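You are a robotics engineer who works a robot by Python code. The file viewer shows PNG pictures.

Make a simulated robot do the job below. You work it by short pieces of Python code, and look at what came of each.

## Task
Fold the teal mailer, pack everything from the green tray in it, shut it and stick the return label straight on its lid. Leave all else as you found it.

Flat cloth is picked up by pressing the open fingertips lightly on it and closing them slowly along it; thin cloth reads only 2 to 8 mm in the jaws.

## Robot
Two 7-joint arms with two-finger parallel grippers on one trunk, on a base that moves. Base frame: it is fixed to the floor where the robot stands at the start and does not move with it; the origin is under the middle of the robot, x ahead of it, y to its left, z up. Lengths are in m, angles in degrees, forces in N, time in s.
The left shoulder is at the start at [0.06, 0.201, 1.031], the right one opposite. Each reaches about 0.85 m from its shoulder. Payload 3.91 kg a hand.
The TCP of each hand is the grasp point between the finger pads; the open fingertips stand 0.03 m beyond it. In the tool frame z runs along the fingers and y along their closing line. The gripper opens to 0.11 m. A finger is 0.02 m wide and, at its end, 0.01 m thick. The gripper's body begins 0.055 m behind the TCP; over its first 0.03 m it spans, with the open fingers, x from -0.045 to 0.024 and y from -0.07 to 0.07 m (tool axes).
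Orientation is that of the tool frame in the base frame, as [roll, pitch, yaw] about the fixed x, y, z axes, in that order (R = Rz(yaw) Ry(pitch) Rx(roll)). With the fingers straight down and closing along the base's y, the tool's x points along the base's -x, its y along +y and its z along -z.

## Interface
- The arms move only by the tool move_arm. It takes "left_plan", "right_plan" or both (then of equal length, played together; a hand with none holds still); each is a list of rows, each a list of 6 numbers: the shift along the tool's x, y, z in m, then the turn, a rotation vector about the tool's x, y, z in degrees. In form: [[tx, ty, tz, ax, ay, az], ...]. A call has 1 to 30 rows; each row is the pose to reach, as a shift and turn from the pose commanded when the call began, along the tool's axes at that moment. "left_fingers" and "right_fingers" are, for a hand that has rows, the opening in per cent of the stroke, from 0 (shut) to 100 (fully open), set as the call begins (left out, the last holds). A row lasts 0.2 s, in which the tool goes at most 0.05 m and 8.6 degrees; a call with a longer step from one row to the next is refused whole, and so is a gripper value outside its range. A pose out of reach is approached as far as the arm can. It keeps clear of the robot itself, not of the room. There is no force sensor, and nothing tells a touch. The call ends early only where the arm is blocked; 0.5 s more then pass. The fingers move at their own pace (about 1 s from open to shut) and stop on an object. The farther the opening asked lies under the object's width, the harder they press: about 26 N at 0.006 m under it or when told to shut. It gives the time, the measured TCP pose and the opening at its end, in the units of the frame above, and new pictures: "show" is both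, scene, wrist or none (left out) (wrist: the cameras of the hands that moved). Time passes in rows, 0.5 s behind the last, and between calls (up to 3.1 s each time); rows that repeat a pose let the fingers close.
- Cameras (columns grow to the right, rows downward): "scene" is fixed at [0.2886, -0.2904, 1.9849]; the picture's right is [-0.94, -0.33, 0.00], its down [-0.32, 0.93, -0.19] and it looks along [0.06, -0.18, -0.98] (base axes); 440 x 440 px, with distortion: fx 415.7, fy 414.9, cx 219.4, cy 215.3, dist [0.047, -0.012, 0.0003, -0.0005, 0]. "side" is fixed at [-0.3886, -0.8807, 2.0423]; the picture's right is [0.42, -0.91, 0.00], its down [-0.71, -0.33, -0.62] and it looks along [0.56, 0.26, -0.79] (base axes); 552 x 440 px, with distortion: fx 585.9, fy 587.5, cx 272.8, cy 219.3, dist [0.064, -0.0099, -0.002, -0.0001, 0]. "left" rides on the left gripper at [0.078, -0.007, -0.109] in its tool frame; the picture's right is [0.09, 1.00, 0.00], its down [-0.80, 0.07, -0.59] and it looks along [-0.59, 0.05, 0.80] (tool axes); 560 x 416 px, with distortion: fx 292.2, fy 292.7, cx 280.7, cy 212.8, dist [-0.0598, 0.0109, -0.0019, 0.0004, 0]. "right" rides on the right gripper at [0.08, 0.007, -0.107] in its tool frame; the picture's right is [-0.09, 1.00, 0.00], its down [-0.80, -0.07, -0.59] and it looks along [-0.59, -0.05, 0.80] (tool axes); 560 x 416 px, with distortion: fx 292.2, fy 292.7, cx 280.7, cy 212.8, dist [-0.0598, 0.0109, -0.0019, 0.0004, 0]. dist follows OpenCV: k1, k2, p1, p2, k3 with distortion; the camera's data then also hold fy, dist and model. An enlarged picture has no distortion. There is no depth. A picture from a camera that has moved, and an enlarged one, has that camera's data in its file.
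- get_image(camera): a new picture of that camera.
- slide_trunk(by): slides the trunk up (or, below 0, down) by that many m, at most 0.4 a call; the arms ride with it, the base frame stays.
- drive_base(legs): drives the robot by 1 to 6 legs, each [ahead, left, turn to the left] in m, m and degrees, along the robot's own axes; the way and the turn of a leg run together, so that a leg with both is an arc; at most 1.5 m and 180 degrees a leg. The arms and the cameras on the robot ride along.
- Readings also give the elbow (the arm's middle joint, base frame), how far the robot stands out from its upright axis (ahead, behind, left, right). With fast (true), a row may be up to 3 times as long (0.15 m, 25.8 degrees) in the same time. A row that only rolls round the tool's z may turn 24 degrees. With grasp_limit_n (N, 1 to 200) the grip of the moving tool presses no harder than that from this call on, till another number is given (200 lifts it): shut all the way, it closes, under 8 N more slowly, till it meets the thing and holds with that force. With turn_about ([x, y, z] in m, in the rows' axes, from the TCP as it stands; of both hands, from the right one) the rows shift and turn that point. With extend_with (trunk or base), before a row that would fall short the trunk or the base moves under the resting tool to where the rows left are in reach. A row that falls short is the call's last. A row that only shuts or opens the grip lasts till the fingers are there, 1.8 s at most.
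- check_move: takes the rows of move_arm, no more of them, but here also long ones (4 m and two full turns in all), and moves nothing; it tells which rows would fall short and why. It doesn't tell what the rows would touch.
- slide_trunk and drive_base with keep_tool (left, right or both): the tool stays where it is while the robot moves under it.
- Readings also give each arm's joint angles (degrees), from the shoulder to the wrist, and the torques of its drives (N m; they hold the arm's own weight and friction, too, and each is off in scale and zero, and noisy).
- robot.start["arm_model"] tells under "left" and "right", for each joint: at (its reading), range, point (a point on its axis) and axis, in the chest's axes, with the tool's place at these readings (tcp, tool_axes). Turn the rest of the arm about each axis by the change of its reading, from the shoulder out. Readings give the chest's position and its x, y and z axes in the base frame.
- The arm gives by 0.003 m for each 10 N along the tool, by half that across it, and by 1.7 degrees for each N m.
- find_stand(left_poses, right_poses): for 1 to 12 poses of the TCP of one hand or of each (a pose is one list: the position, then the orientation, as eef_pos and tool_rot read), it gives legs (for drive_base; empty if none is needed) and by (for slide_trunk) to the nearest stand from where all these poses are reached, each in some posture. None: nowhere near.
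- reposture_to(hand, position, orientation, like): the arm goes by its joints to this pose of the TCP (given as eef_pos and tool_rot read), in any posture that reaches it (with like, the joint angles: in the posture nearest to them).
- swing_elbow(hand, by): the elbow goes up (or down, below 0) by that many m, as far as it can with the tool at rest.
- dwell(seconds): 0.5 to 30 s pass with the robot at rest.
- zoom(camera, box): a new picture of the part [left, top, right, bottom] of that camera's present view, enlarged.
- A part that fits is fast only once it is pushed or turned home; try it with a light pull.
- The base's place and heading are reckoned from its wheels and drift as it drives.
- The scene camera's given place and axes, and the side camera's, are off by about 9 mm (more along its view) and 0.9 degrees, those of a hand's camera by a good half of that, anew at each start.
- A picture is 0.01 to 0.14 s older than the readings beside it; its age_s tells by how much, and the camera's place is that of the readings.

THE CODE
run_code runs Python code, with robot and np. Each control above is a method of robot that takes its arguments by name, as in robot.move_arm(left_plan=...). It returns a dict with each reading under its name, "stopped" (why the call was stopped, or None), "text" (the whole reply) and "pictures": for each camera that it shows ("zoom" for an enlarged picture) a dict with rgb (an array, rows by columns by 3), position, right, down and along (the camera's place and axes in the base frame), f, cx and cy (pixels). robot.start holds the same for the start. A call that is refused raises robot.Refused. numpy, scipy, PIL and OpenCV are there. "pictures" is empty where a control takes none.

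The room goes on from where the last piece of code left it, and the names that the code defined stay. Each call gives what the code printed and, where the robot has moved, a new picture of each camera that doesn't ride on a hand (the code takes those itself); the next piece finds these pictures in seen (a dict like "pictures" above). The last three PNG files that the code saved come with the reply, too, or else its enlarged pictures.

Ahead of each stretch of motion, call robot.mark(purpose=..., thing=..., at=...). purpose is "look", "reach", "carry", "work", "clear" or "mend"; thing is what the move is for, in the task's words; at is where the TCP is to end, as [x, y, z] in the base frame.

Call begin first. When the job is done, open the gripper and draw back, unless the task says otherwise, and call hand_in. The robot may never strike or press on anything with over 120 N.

Request:
begin()

```text
The code runs in /workdir/runs/start0.
time_s: 0.0
left_eef_pos: [0.4378, -0.0857, 1.1106]
left_tool_rot: [179.9, 0.0, -180.0]
left_grip_width: 0.11
left_joint angles: [-47.6, 41.8, -6.3, 63.8, -10.5, 88.3, 43.9]
left_joint torques: [-3.66, -14.34, 1.15, -6.11, -0.03, -0.06, -0.22]
left_elbow: [0.2124, 0.1284, 1.3246]
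right_eef_pos: [0.0661, -0.4847, 1.1804]
right_tool_rot: [179.9, 0.0, 179.9]
right_grip_width: 0.1102
right_joint angles: [49.8, -27.5, -16.4, 91.6, -15.7, 96.0, -69.9]
right_joint torques: [1.17, -3.05, 2.04, -6.11, -0.01, -0.04, 0.04]
right_elbow: [-0.0416, -0.1931, 1.3518]
trunk travel left (down, up): [-0.475, 0.115]
robot x, y, heading: [0.0009, 0.0043, 0.1]
stands out: [0.49, 0.287, 0.298, 0.555]
chest position: [0.0008, -0.0022, 1.0313]
chest axes: [[1.0, 0.0, -0.0008], [0.0, 1.0, 0.001], [0.0008, -0.001, 1.0]]
at 0 s; pictures: scene, side
```

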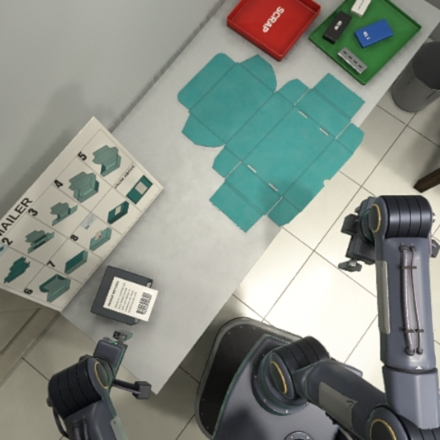

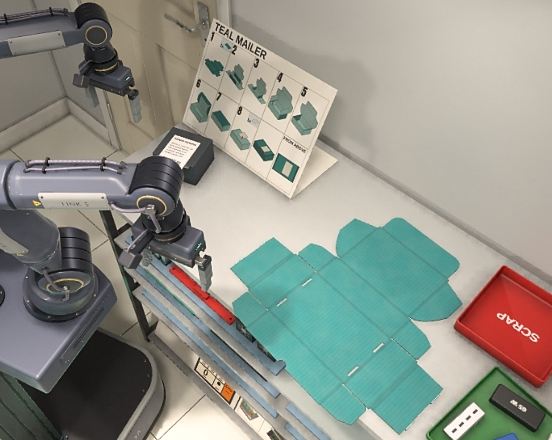

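```python
import numpy as np, cv2, json
from PIL import Image
print(robot.start.keys())
print(robot.start['text'])
print(json.dumps(robot.start['arm_model'],default=str)[:3000])
def save(pic,name,scale=1):
    im=Image.fromarray(np.asarray(pic['rgb']).astype(np.uint8))
    if scale!=1: im=im.resize((int(im.width*scale),int(im.height*scale)),Image.LANCZOS)
    im.save(name)
r=robot.zoom(camera='side',box=[175,10,345,200]); z1=r['pictures']['zoom']; save(z1,'z1.png'); print(z1['rgb'].shape,{k:v for k,v in z1.items() if k!='rgb'})
r=robot.zoom(camera='scene',box=[0,110,180,320]); z2=r['pictures']['zoom']; save(z2,'z2.png')
r=robot.zoom(camera='scene',box=[165,35,375,245]); z3=r['pictures']['zoom']; save(z3,'z3.png')
```

```text
dict_keys(['stopped', 'text', 'time_s', 'left_eef_pos', 'left_tool_rot', 'left_grip_width', 'left_joint angles', 'left_joint torques', 'left_elbow', 'right_eef_pos', 'right_tool_rot', 'right_grip_width', 'right_joint angles', 'right_joint torques', 'right_elbow', 'trunk travel left (down, up)', 'robot x, y, heading', 'stands out', 'chest position', 'chest axes', 'pictures', 'arm_model'])
time_s: 0.0
left_eef_pos: [0.4378, -0.0857, 1.1106]
left_tool_rot: [179.9, 0.0, -180.0]
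left_grip_width: 0.11
left_joint angles: [-47.6, 41.8, -6.3, 63.8, -10.5, 88.3, 43.9]
left_joint torques: [-3.66, -14.34, 1.15, -6.11, -0.03, -0.06, -0.22]
left_elbow: [0.2124, 0.1284, 1.3246]
right_eef_pos: [0.0661, -0.4847, 1.1804]
right_tool_rot: [179.9, 0.0, 179.9]
right_grip_width: 0.1102
right_joint angles: [49.8, -27.5, -16.4, 91.6, -15.7, 96.0, -69.9]
right_joint torques: [1.17, -3.05, 2.04, -6.11, -0.01, -0.04, 0.04]
right_elbow: [-0.0416, -0.1931, 1.3518]
trunk travel left (down, up): [-0.475, 0.115]
robot x, y, heading: [0.0009, 0.0043, 0.1]
stands out: [0.49, 0.287, 0.298, 0.555]
chest position: [0.0008, -0.0022, 1.0313]
chest axes: [[1.0, 0.0, -0.0008], [0.0, 1.0, 0.001], [0.0008, -0.001, 1.0]]
{"left": {"at": [-47.57, 41.76, -6.29, 63.81, -10.5, 88.35, 43.94], "range": [[-129.0, 129.0], [-84.0, 118.0], [-147.0, 147.0], [2.0, 152.0], [-164.0, 164.0], [-115.0, 115.0], [-172.0, 172.0]], "point": [[0.0593, 0.1471, -0.1511], [0.0592, 0.2025, 0.0001], [0.1047, 0.1817, 0.0883], [0.2108, 0.1332, 0.2941], [0.2827, 0.0639, 0.2913], [0.4354, -0.0832, 0.2855], [0.4355, -0.0833, 0.2155]], "axis": [[-0.0008, 0.3439, 0.939], [0.7383, 0.6336, -0.2314], [-0.4487, 0.205, -0.8699], [0.6786, 0.7115, -0.1823], [-0.7199, 0.6936, 0.0274], [0.6939, 0.7201, -0.0001], [-0.001, 0.0011, 1.0]], "slides": [false, false, false, false, false, false, false], "tcp": [0.4356, -0.0835, 0.0805], "tool_axes": [[-1.0, -0.0001, -0.001], [-0.0001, 1.0, -0.0011], [0.001, -0.0011, -1.0]]}, "right": {"at": [49.76, -27.52, -16.38, 91.56, -15.72, 96.04, -69.87], "range": [[-129.0, 129.0], [-84.0, 118.0], [-147.0, 147.0], [2.0, 152.0], [-164.0, 164.0], [-115.0, 115.0], [-172.0, 172.0]], "point": [[0.0593, -0.1453, -0.1508], [0.0592, -0.2003, 0.0005], [0.0288, -0.1975, 0.0972], [-0.042, -0.1908, 0.3228],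 [-0.0078, -0.284, 0.3335], [0.0648, -0.4821, 0.3561], [0.0648, -0.4821, 0.2861]], "axis": [[0.0008, 0.3419, -0.9397], [0.7632, 0.607, 0.2215], [-0.2993, 0.0283, 0.9538], [0.8937, 0.3584, 0.2698], [0.3422, -0.9336, 0.1065], [0.9389, 0.3442, 0.0004], [0.0008, -0.001, -1.0]], "slides": [false, false, false, false, false, false, false], "tcp": [0.0649, -0.4823, 0.1511], "tool_axes": [[-1.0, 0.0, -0.0008], [0.0, 1.0, -0.001], [0.0008, -0.001, -1.0]]}}
(443, 552, 3) {'position': array([-0.3886, -0.8807,  2.0423]), 'right': array([ 0.4228, -0.9062,  0.    ]), 'down': array([-0.7123, -0.3324, -0.6182]), 'along': array([ 0.5602,  0.2614, -0.7861]), 'f': 1384.2, 'cx': 306.1, 'cy': 488.1, 'age_s': 0.075}
at 0 s; pictures: z1.png, z2.png, z3.png
```

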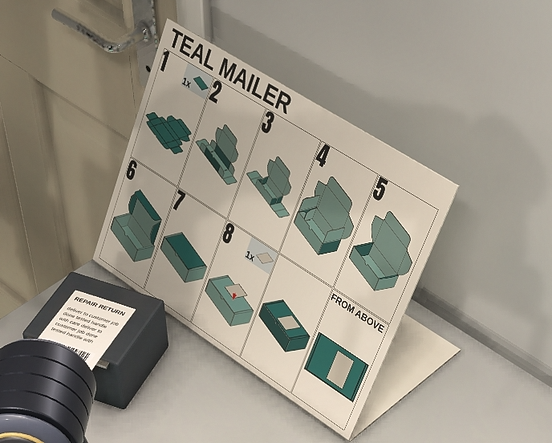

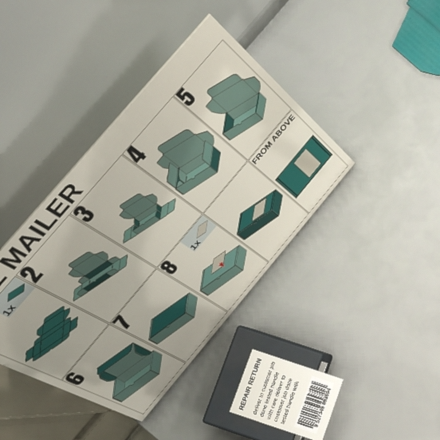

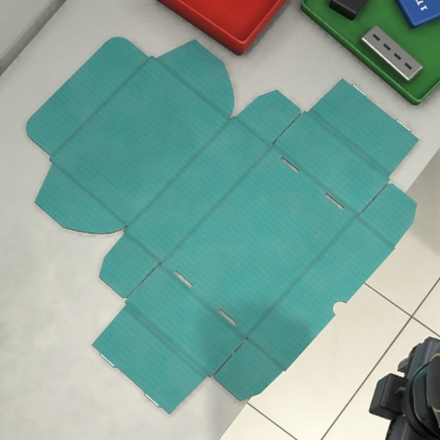

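```python
def zm(cam,box,name,scale=2):
    r=robot.zoom(camera=cam,box=box); p=r['pictures']['zoom']; save(p,name,scale); return p
a=zm('side',[198,32,270,104],'z1.png')
b=zm('side',[250,60,335,145],'z2.png')
c=zm('side',[185,85,260,160],'z3.png')
```

```text
at 0 s; pictures: z1.png, z2.png, z3.png
```

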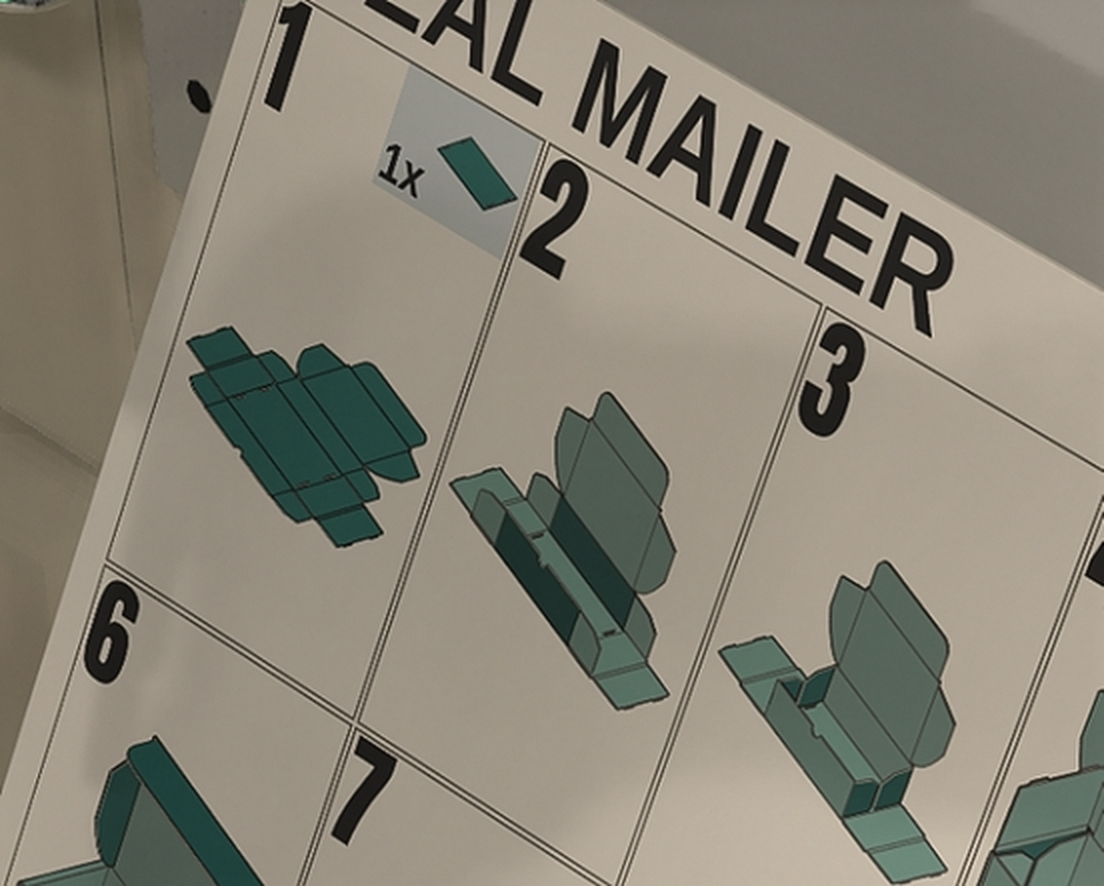

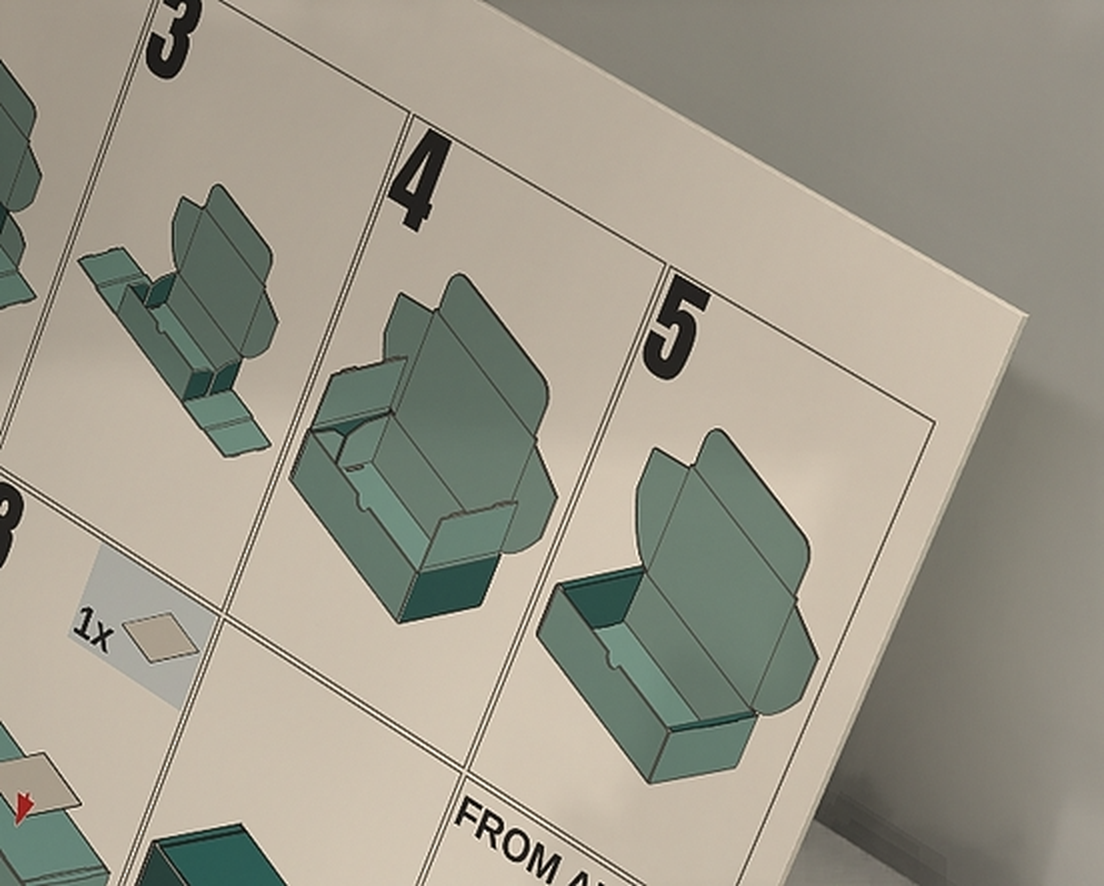

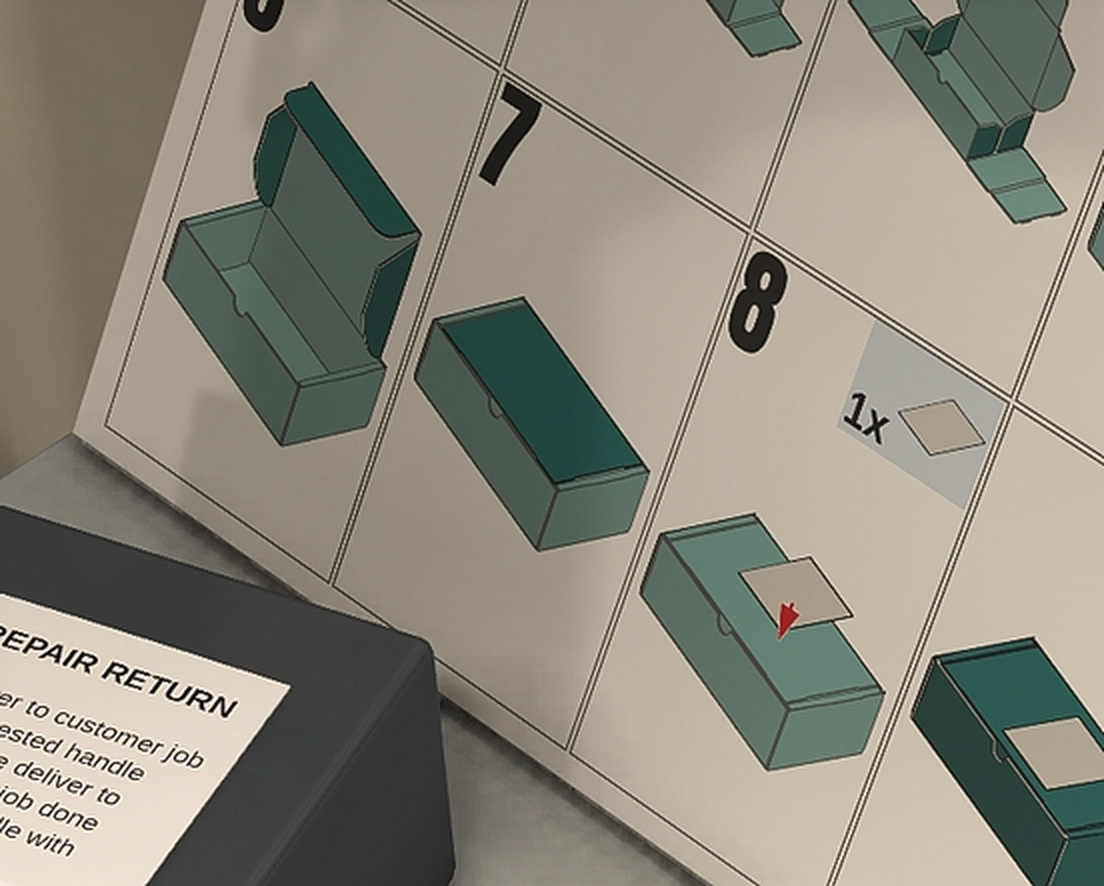

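```python
a=zm('side',[225,110,320,200],'z1.png')
b=zm('scene',[300,0,430,100],'z2.png')
c=zm('side',[420,340,552,440],'z3.png')
```

```text
at 0 s; pictures: z1.png, z2.png, z3.png
```

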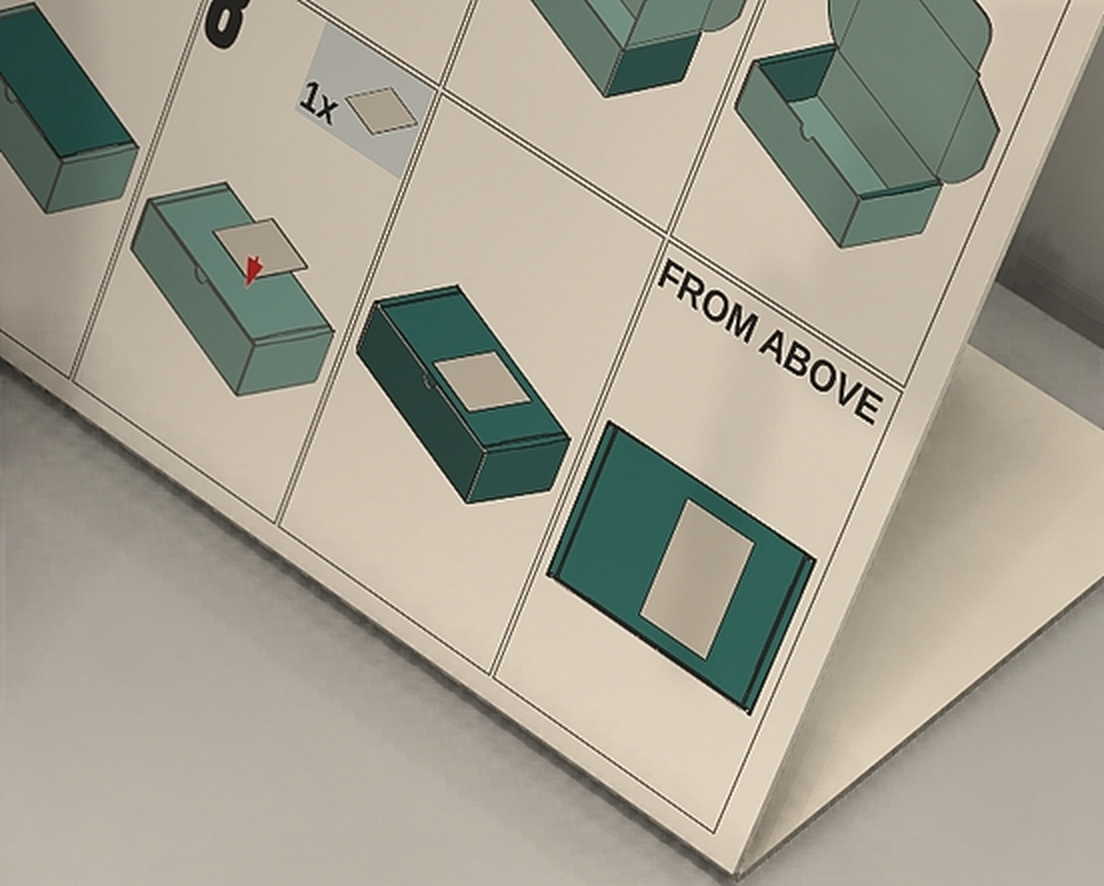

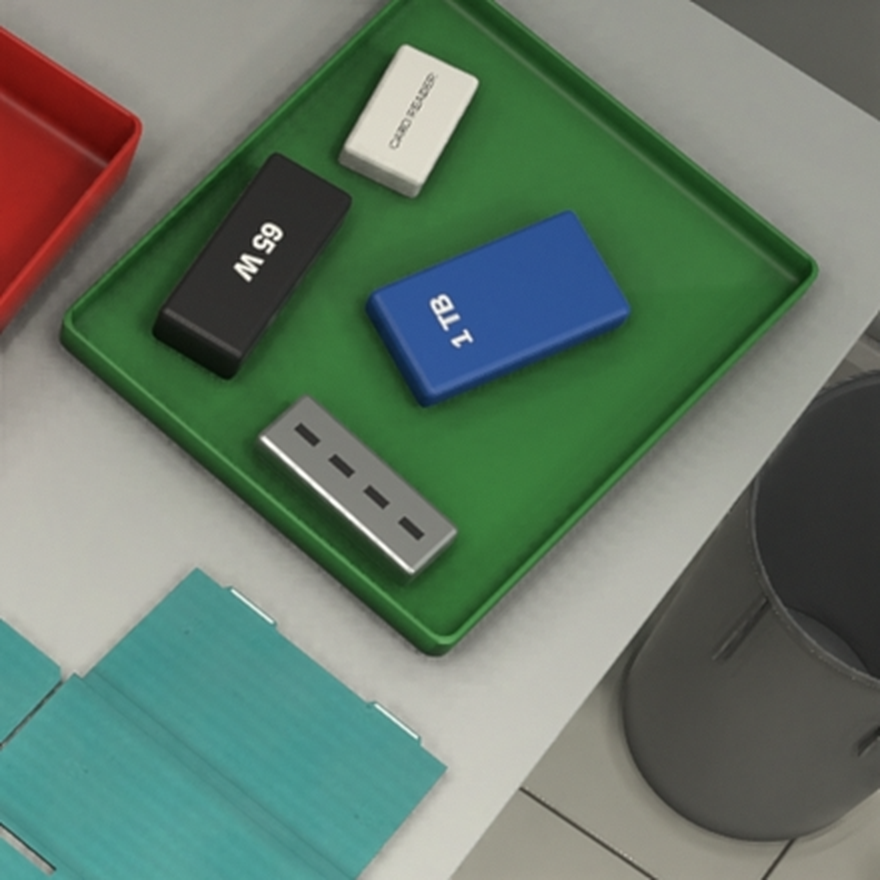

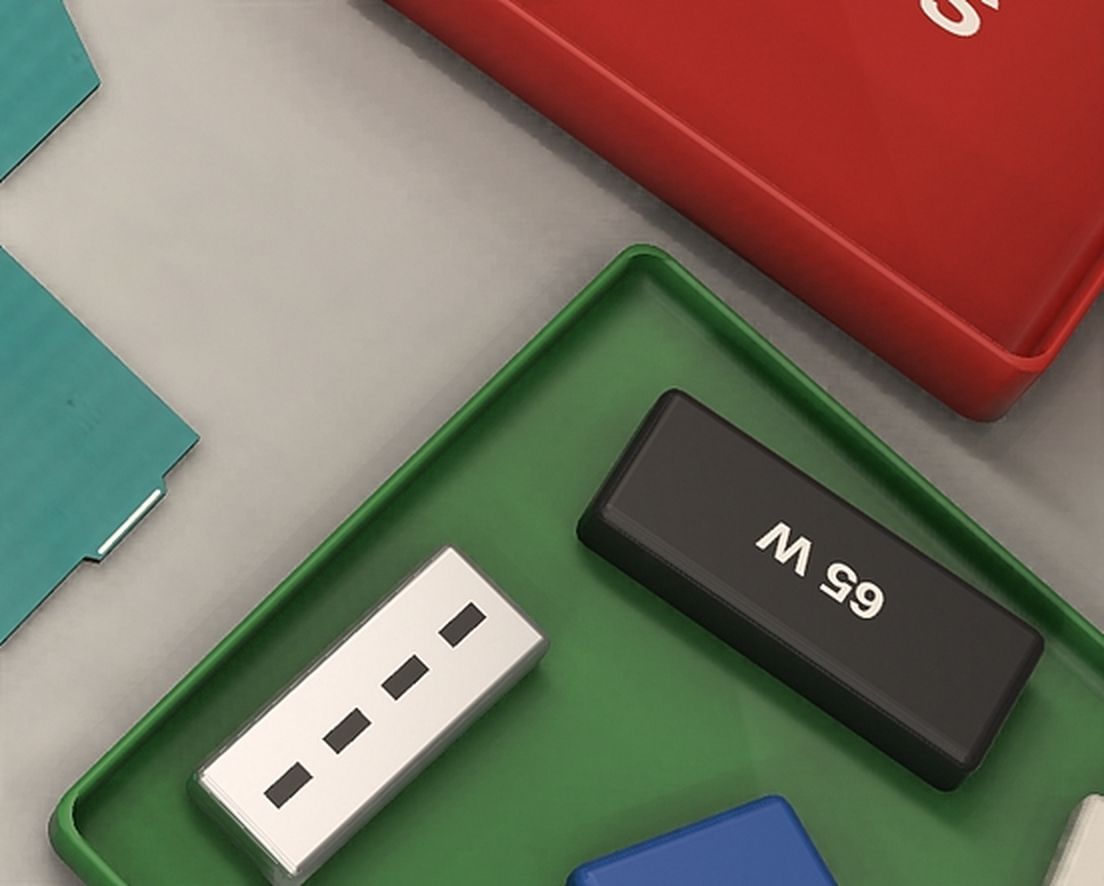

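```python
sp=robot.start['pictures']
for k,p in sp.items(): print(k,{a:b for a,b in p.items() if a!='rgb'},p['rgb'].shape)
A1=zm('scene',[170,40,290,160],'z1.png',2)
A2=zm('scene',[200,125,320,245],'z2.png',2)
A3=zm('scene',[255,60,375,180],'z3.png',2)
for p in (A1,A2,A3): print({a:b for a,b in p.items() if a!='rgb'})
```

```text
scene {'position': array([ 0.2886, -0.2904,  1.9849]), 'right': array([-0.9444, -0.3289,  0.    ]), 'down': array([-0.323 ,  0.9274, -0.1885]), 'along': array([ 0.062 , -0.1781, -0.9821]), 'f': 415.7, 'cx': 219.4, 'cy': 215.3, 'fy': 414.9, 'dist': array([ 0.047 , -0.012 ,  0.0003, -0.0005,  0.    ]), 'model': 'radial', 'age_s': 0.056} (440, 440, 3)
right {'position': array([-0.0125, -0.4781,  1.2882]), 'right': array([8.840e-02, 9.961e-01, 3.000e-04]), 'down': array([ 0.8021, -0.0714,  0.5929]), 'along': array([ 0.5907, -0.0521, -0.8052]), 'f': 292.2, 'cx': 280.7, 'cy': 212.8, 'fy': 292.7, 'dist': array([-0.0598,  0.0109, -0.0019,  0.0004,  0.    ]), 'model': 'radial', 'age_s': 0.044} (416, 560, 3)
left {'position': array([ 0.36  , -0.0922,  1.2192]), 'right': array([-8.730e-02,  9.962e-01,  6.000e-04]), 'down': array([0.8011, 0.0697, 0.5944]), 'along': array([ 0.5922,  0.0524, -0.8041]), 'f': 292.2, 'cx': 280.7, 'cy': 212.8, 'fy': 292.7, 'dist': array([-0.0598,  0.0109, -0.0019,  0.0004,  0.    ]), 'model': 'radial', 'age_s': 0.022} (416, 560, 3)
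side {'position': array([-0.3886, -0.8807,  2.0423]), 'right': array([ 0.4228, -0.9062,  0.    ]), 'down': array([-0.7123, -0.3324, -0.6182]), 'along': array([ 0.5602,  0.2614, -0.7861]), 'f': 585.9, 'cx': 272.8, 'cy': 219.3, 'fy': 587.5, 'dist': array([ 0.064 , -0.0099, -0.002 , -0.0001,  0.    ]), 'model': 'radial', 'age_s': 0.075} (440, 552, 3)
{'position': array([ 0.2886, -0.2904,  1.9849]), 'right': array([-0.9444, -0.3289,  0.    ]), 'down': array([-0.323 ,  0.9274, -0.1885]), 'along': array([ 0.062 , -0.1781, -0.9821]), 'f': 1527.1, 'cx': 181.2, 'cy': 641.6, 'age_s': 0.056}
{'position': array([ 0.2886, -0.2904,  1.9849]), 'right': array([-0.9444, -0.3289,  0.    ]), 'down': array([-0.323 ,  0.9274, -0.1885]), 'along': array([ 0.062 , -0.1781, -0.9821]), 'f': 1524.0, 'cx': 71.6, 'cy': 330.9, 'age_s': 0.056}
{'position': array([ 0.2886, -0.2904,  1.9849]), 'right': array([-0.9444, -0.3289,  0.    ]), 'down': array([-0.323 ,  0.9274, -0.1885]), 'along': array([ 0.062 , -0.1781, -0.9821]), 'f': 1531.3, 'cx': -130.3, 'cy': 569.5, 'age_s': 0.056}
at 0 s; pictures: z1.png, z2.png, z3.png
```

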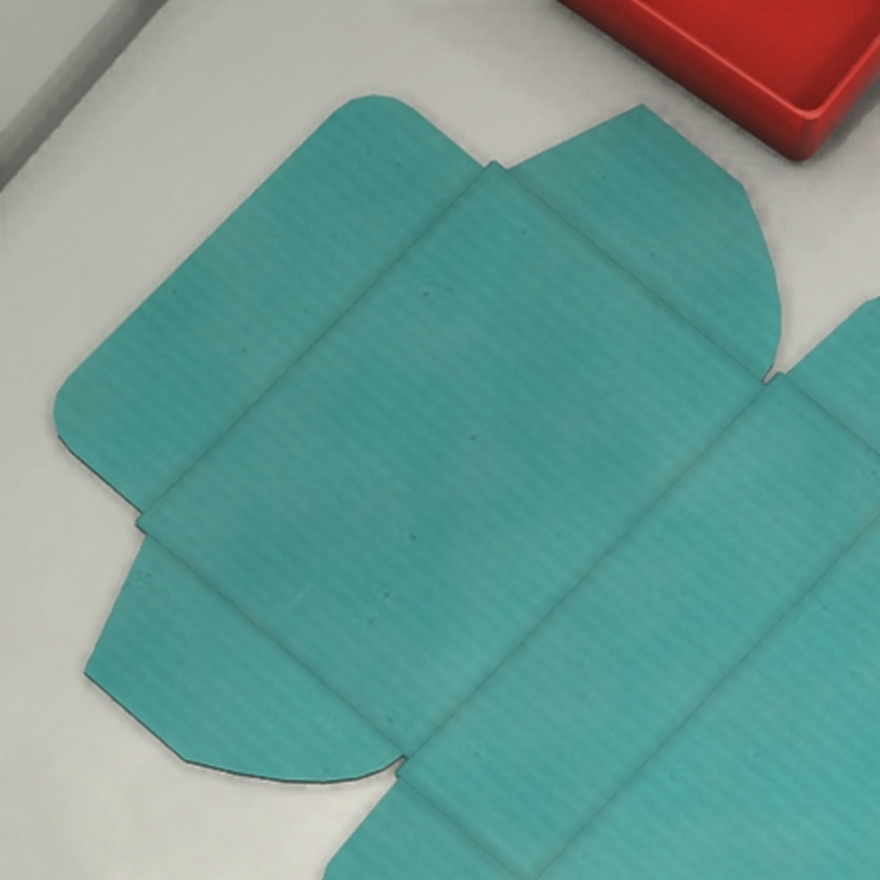

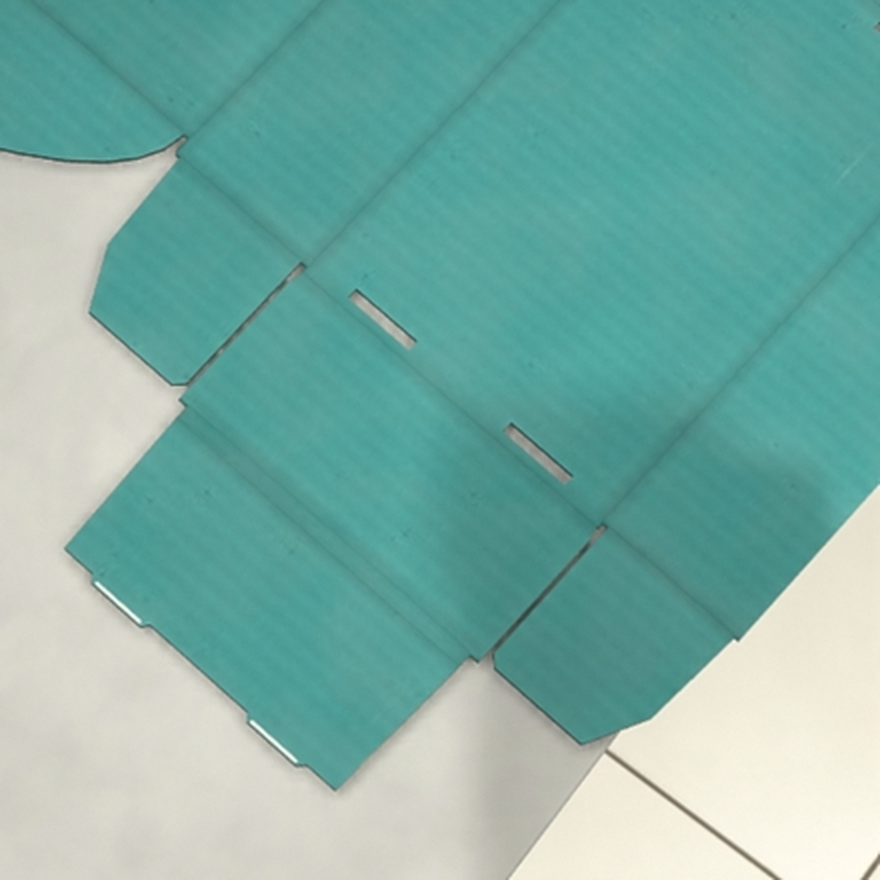

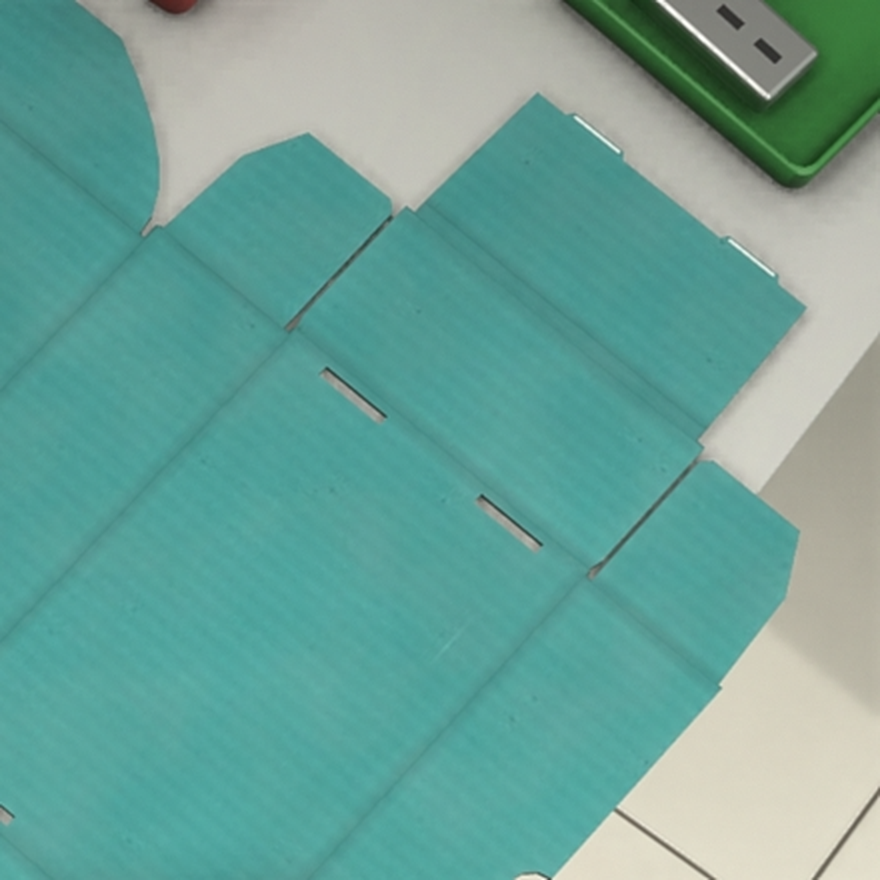

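```python
B1=zm('side',[222,225,372,345],'z1.png',2)
B2=zm('side',[320,205,470,325],'z2.png',2)
B3=zm('side',[305,320,455,440],'z3.png',2)
for p in (B1,B2,B3): print({a:b for a,b in p.items() if a!='rgb'},p['rgb'].shape)
```

```text
{'position': array([-0.3886, -0.8807,  2.0423]), 'right': array([ 0.4228, -0.9062,  0.    ]), 'down': array([-0.7123, -0.3324, -0.6182]), 'along': array([ 0.5602,  0.2614, -0.7861]), 'f': 2159.2, 'cx': 187.1, 'cy': -19.7, 'age_s': 0.075} (443, 552, 3)
{'position': array([-0.3886, -0.8807,  2.0423]), 'right': array([ 0.4228, -0.9062,  0.    ]), 'down': array([-0.7123, -0.3324, -0.6182]), 'along': array([ 0.5602,  0.2614, -0.7861]), 'f': 2171.7, 'cx': -174.3, 'cy': 52.6, 'age_s': 0.075} (443, 552, 3)
{'position': array([-0.3886, -0.8807,  2.0423]), 'right': array([ 0.4228, -0.9062,  0.    ]), 'down': array([-0.7123, -0.3324, -0.6182]), 'along': array([ 0.5602,  0.2614, -0.7861]), 'f': 2172.1, 'cx': -118.7, 'cy': -369.1, 'age_s': 0.075} (443, 552, 3)
at 0 s; pictures: z1.png, z2.png, z3.png
```

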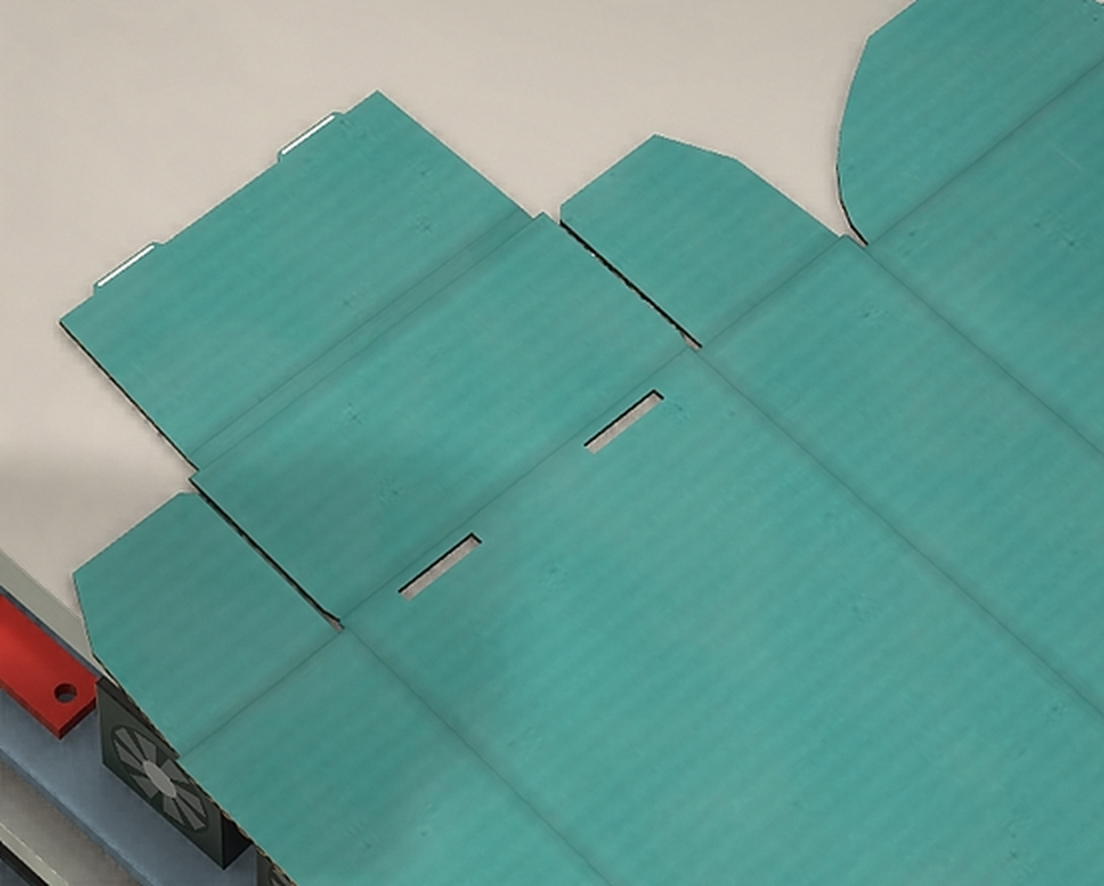

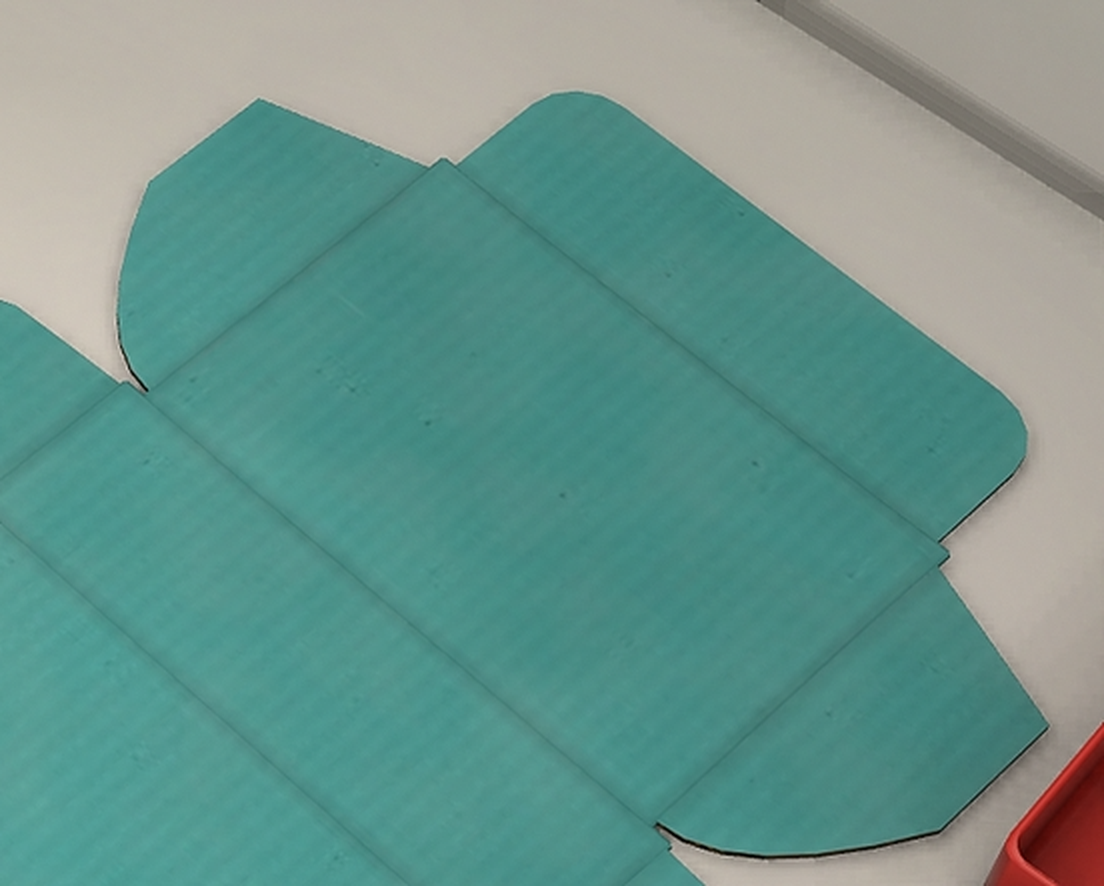

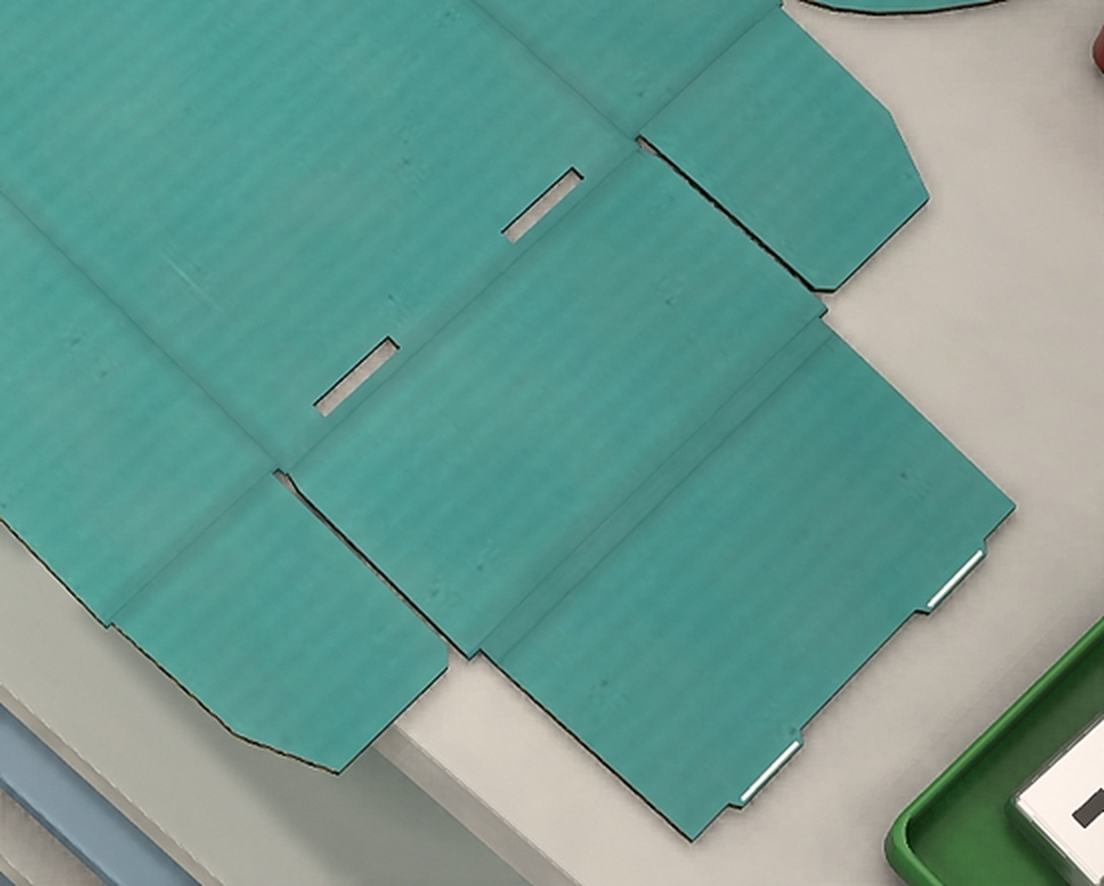

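```python
L0=robot.get_image(camera='left')['pictures']['left']; R0=robot.get_image(camera='right')['pictures']['right']
save(L0,'z1.png',2); save(R0,'z2.png',2)
S0=robot.get_image(camera='side')['pictures']['side']; save(S0,'z3.png',2)
```

```text
at 0 s; pictures: z1.png, z2.png, z3.png
```

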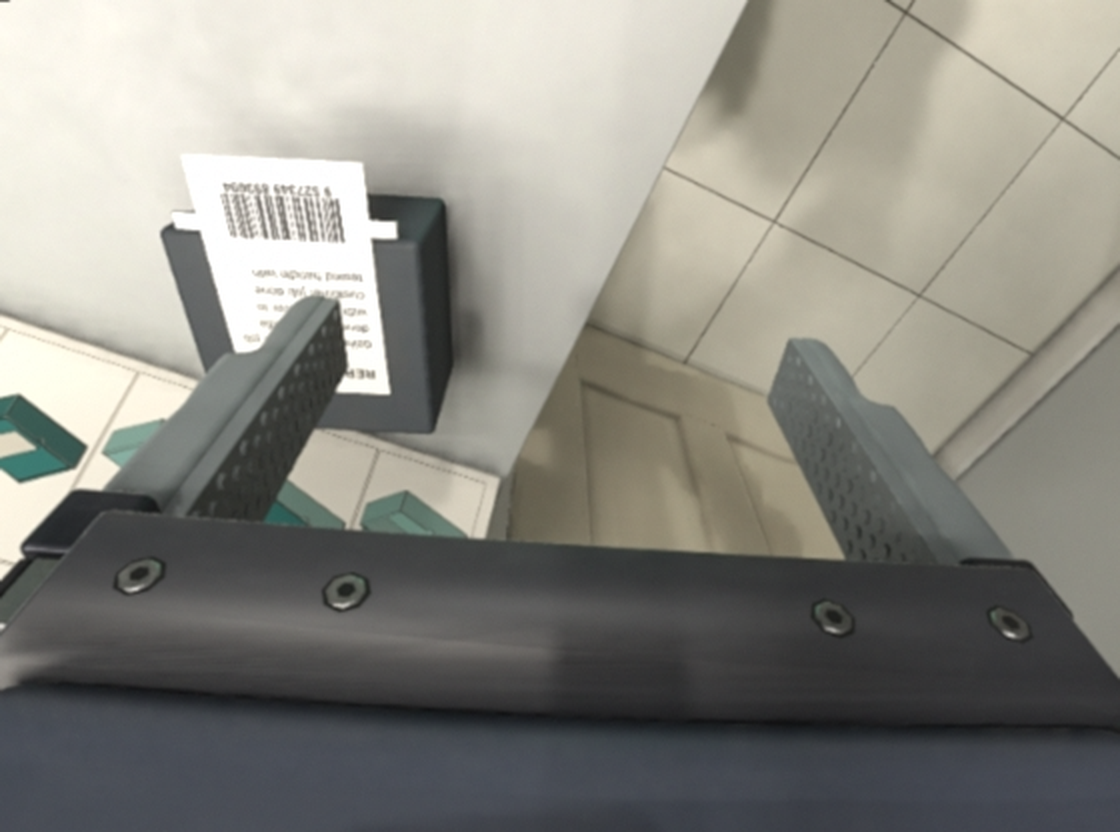

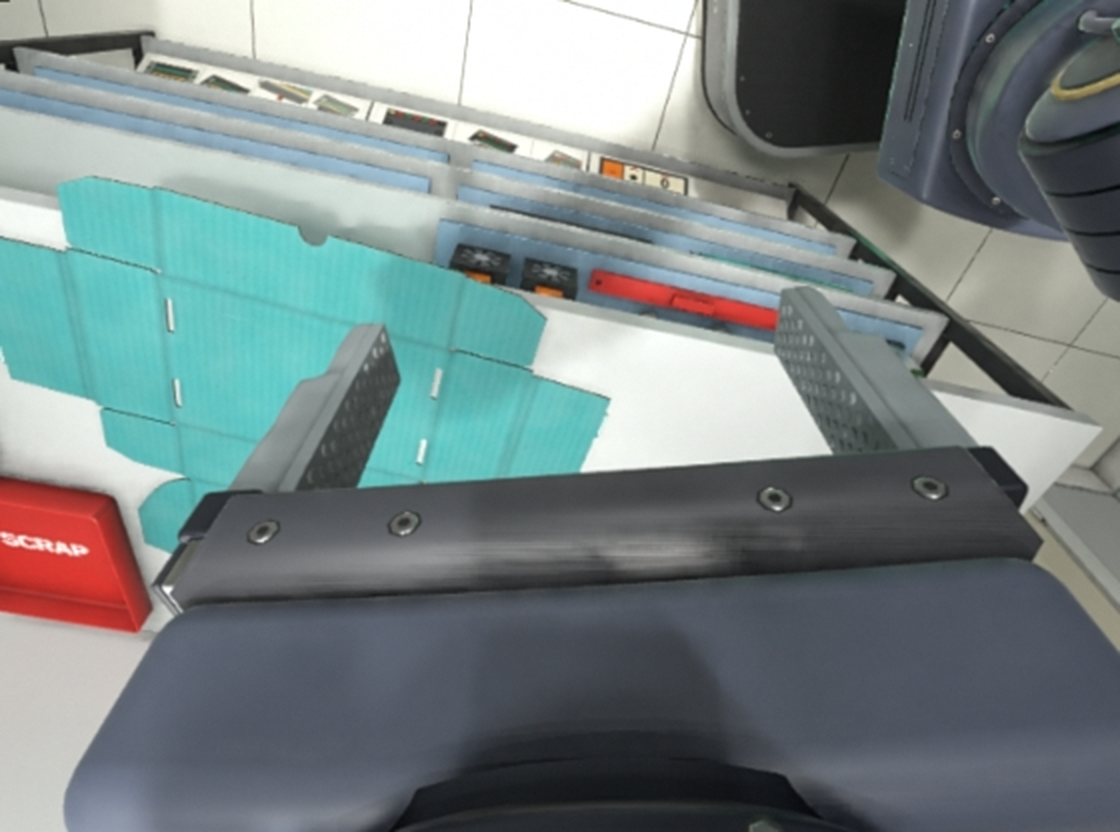

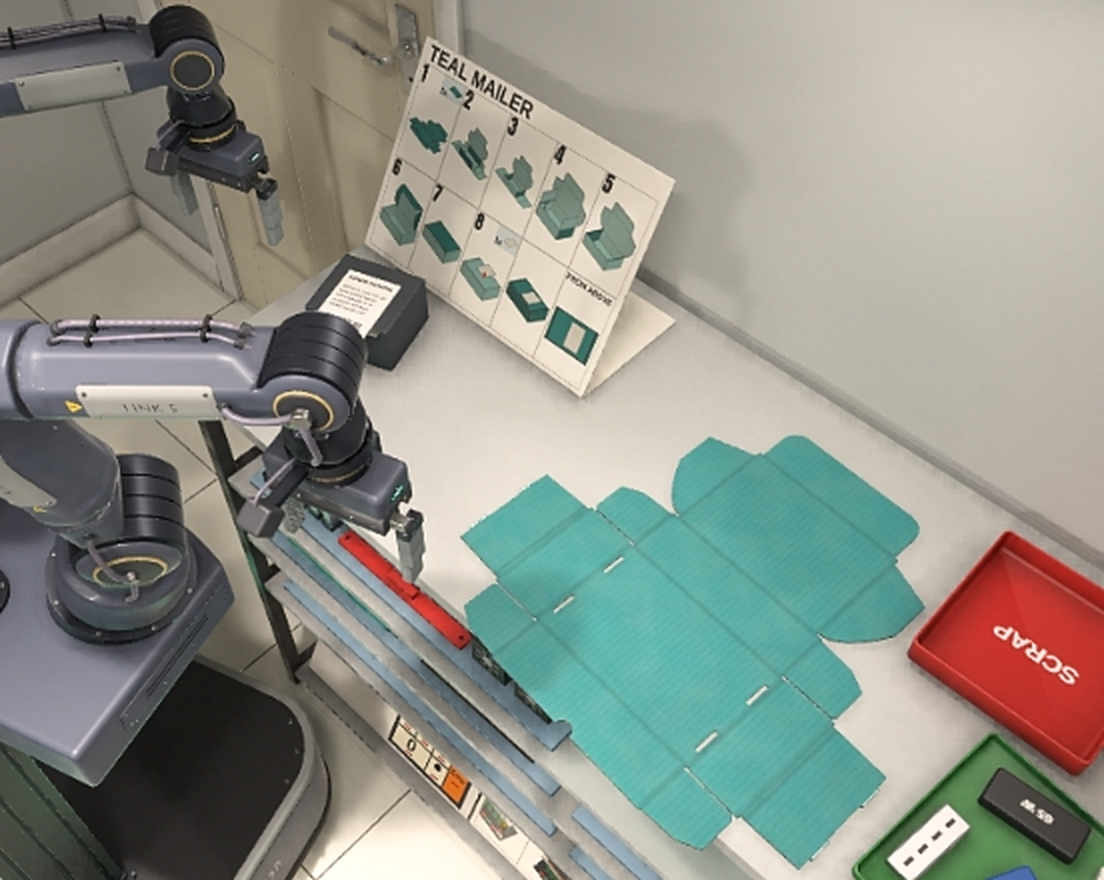

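```python
def ray(p,u,v,s=1):
    # u,v in the saved picture of scale s
    u=(u+0.5)/s-0.5; v=(v+0.5)/s-0.5
    fy=p.get('fy',p['f'])
    if 'dist' in p:
        K=np.array([[p['f'],0,p['cx']],[0,fy,p['cy']],[0,0,1.]])
        x,y=cv2.undistortPoints(np.array([[[u,v]]],float),K,np.array(p['dist'],float))[0,0]
    else:
        x=(u-p['cx'])/p['f']; y=(v-p['cy'])/fy
    d=x*np.array(p['right'])+y*np.array(p['down'])+np.array(p['along'])
    return np.array(p['position'],float),d/np.linalg.norm(d)
def proj(p,P,s=1):
    P=np.atleast_2d(P)-np.array(p['position'])
    M=np.array([p['right'],p['down'],p['along']]).T
    c=np.linalg.solve(M,P.T).T
    x=c[:,0]/c[:,2]; y=c[:,1]/c[:,2]
    if 'dist' in p:
        k1,k2,p1,p2,k3=p['dist']; r2=x*x+y*y; k=1+k1*r2+k2*r2**2+k3*r2**3
        x,y=x*k+2*p1*x*y+p2*(r2+2*x*x), y*k+p1*(r2+2*y*y)+2*p2*x*y
    u=x*p['f']+p['cx']; v=y*p.get('fy',p['f'])+p['cy']
    return np.stack([(u+.5)*s-.5,(v+.5)*s-.5],1)
def tri(*rays):
    A=np.zeros((3,3)); b=np.zeros(3)
    for o,d in rays:
        M=np.eye(3)-np.outer(d,d); A+=M; b+=M@o
    P=np.linalg.solve(A,b)
    return P,[float(np.linalg.norm(np.cross(P-o,d))) for o,d in rays]
def onz(r,z):
    o,d=r; return o+d*(z-o[2])/d[2]
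np.set_printoptions(precision=4,suppress=True,linewidth=150)
pts={
'Lin_back':((A2,65,549),(B1,377,91)),
'Lin_front':((A2,336,790),(B1,60,321)),
'Lout_back':((A2,180,401),(B1,542,212)),
'Lout_front':((A2,478,661),(B1,189,479)),
'bl':((A2,305,266),(B1,699,347)),
'fl':((A2,605,526),(B1,342,627)),
'Lfear_tip':((A2,583,744),(B1,73,576)),
'Lbear_tip':((A2,90,313),(B1,656,135)),
'fw_l':((A2,739,640),(B1,178,757)),
'bw_l':((A2,177,154),(B1,846,235)),
'lid_fl':((A1,136,523),(B2,444,158)),
'lid_fr':((A1,493,161),(B2,949,555)),
'lid_bl':((A1,405,756),(B2,148,390)),
'lid_br':((A1,765,382),(B2,657,824)),
'dustL_tip':((A1,85,673),(B2,259,99)),
'dustR_tip':((A1,643,104),(B2,1048,727)),
'dustL_2':((A1,186,761),(B2,150,182)),
'dustR_2':((A1,742,184),(B2,941,830)),
'Rin_back':((A3,538,93),(B3,1015,507)),
'Rin_front':((A3,806,308),(B3,692,839)),
'Rout_back':((A3,407,207),(B3,827,311)),
'Rout_front':((A3,704,447),(B3,470,657)),
'br':((A3,288,329),(B3,638,137)),
'fr':((A3,590,578),(B3,275,470)),
'Rfear_tip':((A3,800,532),(B3,339,772)),
'Rbear_tip':((A3,308,133),(B3,929,198)),
'fw_r':((A3,721,687),(B3,107,626)),
'bw_r':((A3,160,225),(B3,783,5)),
}
P3={}
for k,(a,b) in pts.items():
    P,e=tri(ray(*a,2),ray(*b,2)); P3[k]=P; print(k,P,np.round(e,4))
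```

```text
Lin_back [ 0.3976 -0.5194  0.8741] [0.0046 0.0046]
Lin_front [ 0.2723 -0.4659  0.872 ] [0.0057 0.0057]
Lout_back [ 0.3763 -0.5886  0.8723] [0.0039 0.0039]
Lout_front [ 0.2378 -0.5297  0.8701] [0.0057 0.0057]
bl [ 0.3492 -0.6552  0.8717] [0.0033 0.0033]
fl [ 0.2095 -0.5953  0.8701] [0.0046 0.0046]
Lfear_tip [ 0.1913 -0.5127  0.8697] [0.0058 0.0058]
Lbear_tip [ 0.4202 -0.6103  0.873 ] [0.0033 0.0033]
fw_l [ 0.1487 -0.5698  0.8697] [0.0051 0.0051]
bw_l [ 0.4102 -0.682   0.8713] [0.003 0.003]
lid_fl [ 0.54   -0.7462  0.8727] [0.002 0.002]
lid_fr [ 0.4598 -0.9419  0.8672] [0.0013 0.0013]
lid_bl [ 0.4094 -0.6898  0.8721] [0.0029 0.0029]
lid_br [ 0.3273 -0.8862  0.8675] [0.0017 0.0017]
dustL_tip [ 0.5369 -0.6809  0.8739] [0.0024 0.0024]
dustR_tip [ 0.4109 -0.9856  0.8672] [0.0012 0.0012]
dustL_2 [ 0.4879 -0.66    0.8737] [0.0027 0.0027]
dustR_2 [ 0.3623 -0.9651  0.8668] [0.0016 0.0016]
Rin_back [ 0.1975 -0.9981  0.864 ] [0.0017 0.0017]
Rin_front [ 0.0712 -0.9445  0.8625] [0.0026 0.0026]
Rout_back [ 0.2324 -0.9334  0.8643] [0.002 0.002]
Rout_front [ 0.093  -0.8743  0.8635] [0.0031 0.0031]
br [ 0.2613 -0.8669  0.8669] [0.0024 0.0024]
fr [ 0.12   -0.8067  0.8656] [0.0034 0.0034]
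Rfear_tip [ 0.0482 -0.8527  0.8632] [0.0033 0.0033]
Rbear_tip [ 0.2789 -0.9503  0.8656] [0.0018 0.0018]
fw_r [ 0.0594 -0.7811  0.8637] [0.0042 0.0042]
bw_r [ 0.3222 -0.8929  0.8663] [0.002 0.002]
at 0 s; pictures: none, as the robot has not moved
```

```python
C1=zm('right',[0,70,160,220],'z1.png',2)
C2=zm('right',[150,100,320,250],'z2.png',2)
C3=zm('left',[60,60,260,230],'z3.png',2)
for p in (C1,C2,C3): print({a:b for a,b in p.items() if a!='rgb'},p['rgb'].shape)
```

```text
{'position': array([-0.0125, -0.4781,  1.2882]), 'right': array([0.0884, 0.9961, 0.0003]), 'down': array([ 0.8021, -0.0714,  0.5929]), 'along': array([ 0.5907, -0.0521, -0.8052]), 'f': 761.2, 'cx': 799.0, 'cy': 392.2, 'age_s': 0.044} (414, 560, 3)
{'position': array([-0.0125, -0.4781,  1.2882]), 'right': array([0.0884, 0.9961, 0.0003]), 'down': array([ 0.8021, -0.0714,  0.5929]), 'along': array([ 0.5907, -0.0521, -0.8052]), 'f': 793.5, 'cx': 407.1, 'cy': 311.1, 'age_s': 0.044} (414, 560, 3)
{'position': array([ 0.36  , -0.0922,  1.2192]), 'right': array([-0.0873,  0.9962,  0.0006]), 'down': array([0.8011, 0.0697, 0.5944]), 'along': array([ 0.5922,  0.0524, -0.8041]), 'f': 681.9, 'cx': 573.7, 'cy': 371.2, 'age_s': 0.022} (414, 560, 3)
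at 0 s; pictures: z1.png, z2.png, z3.png
```

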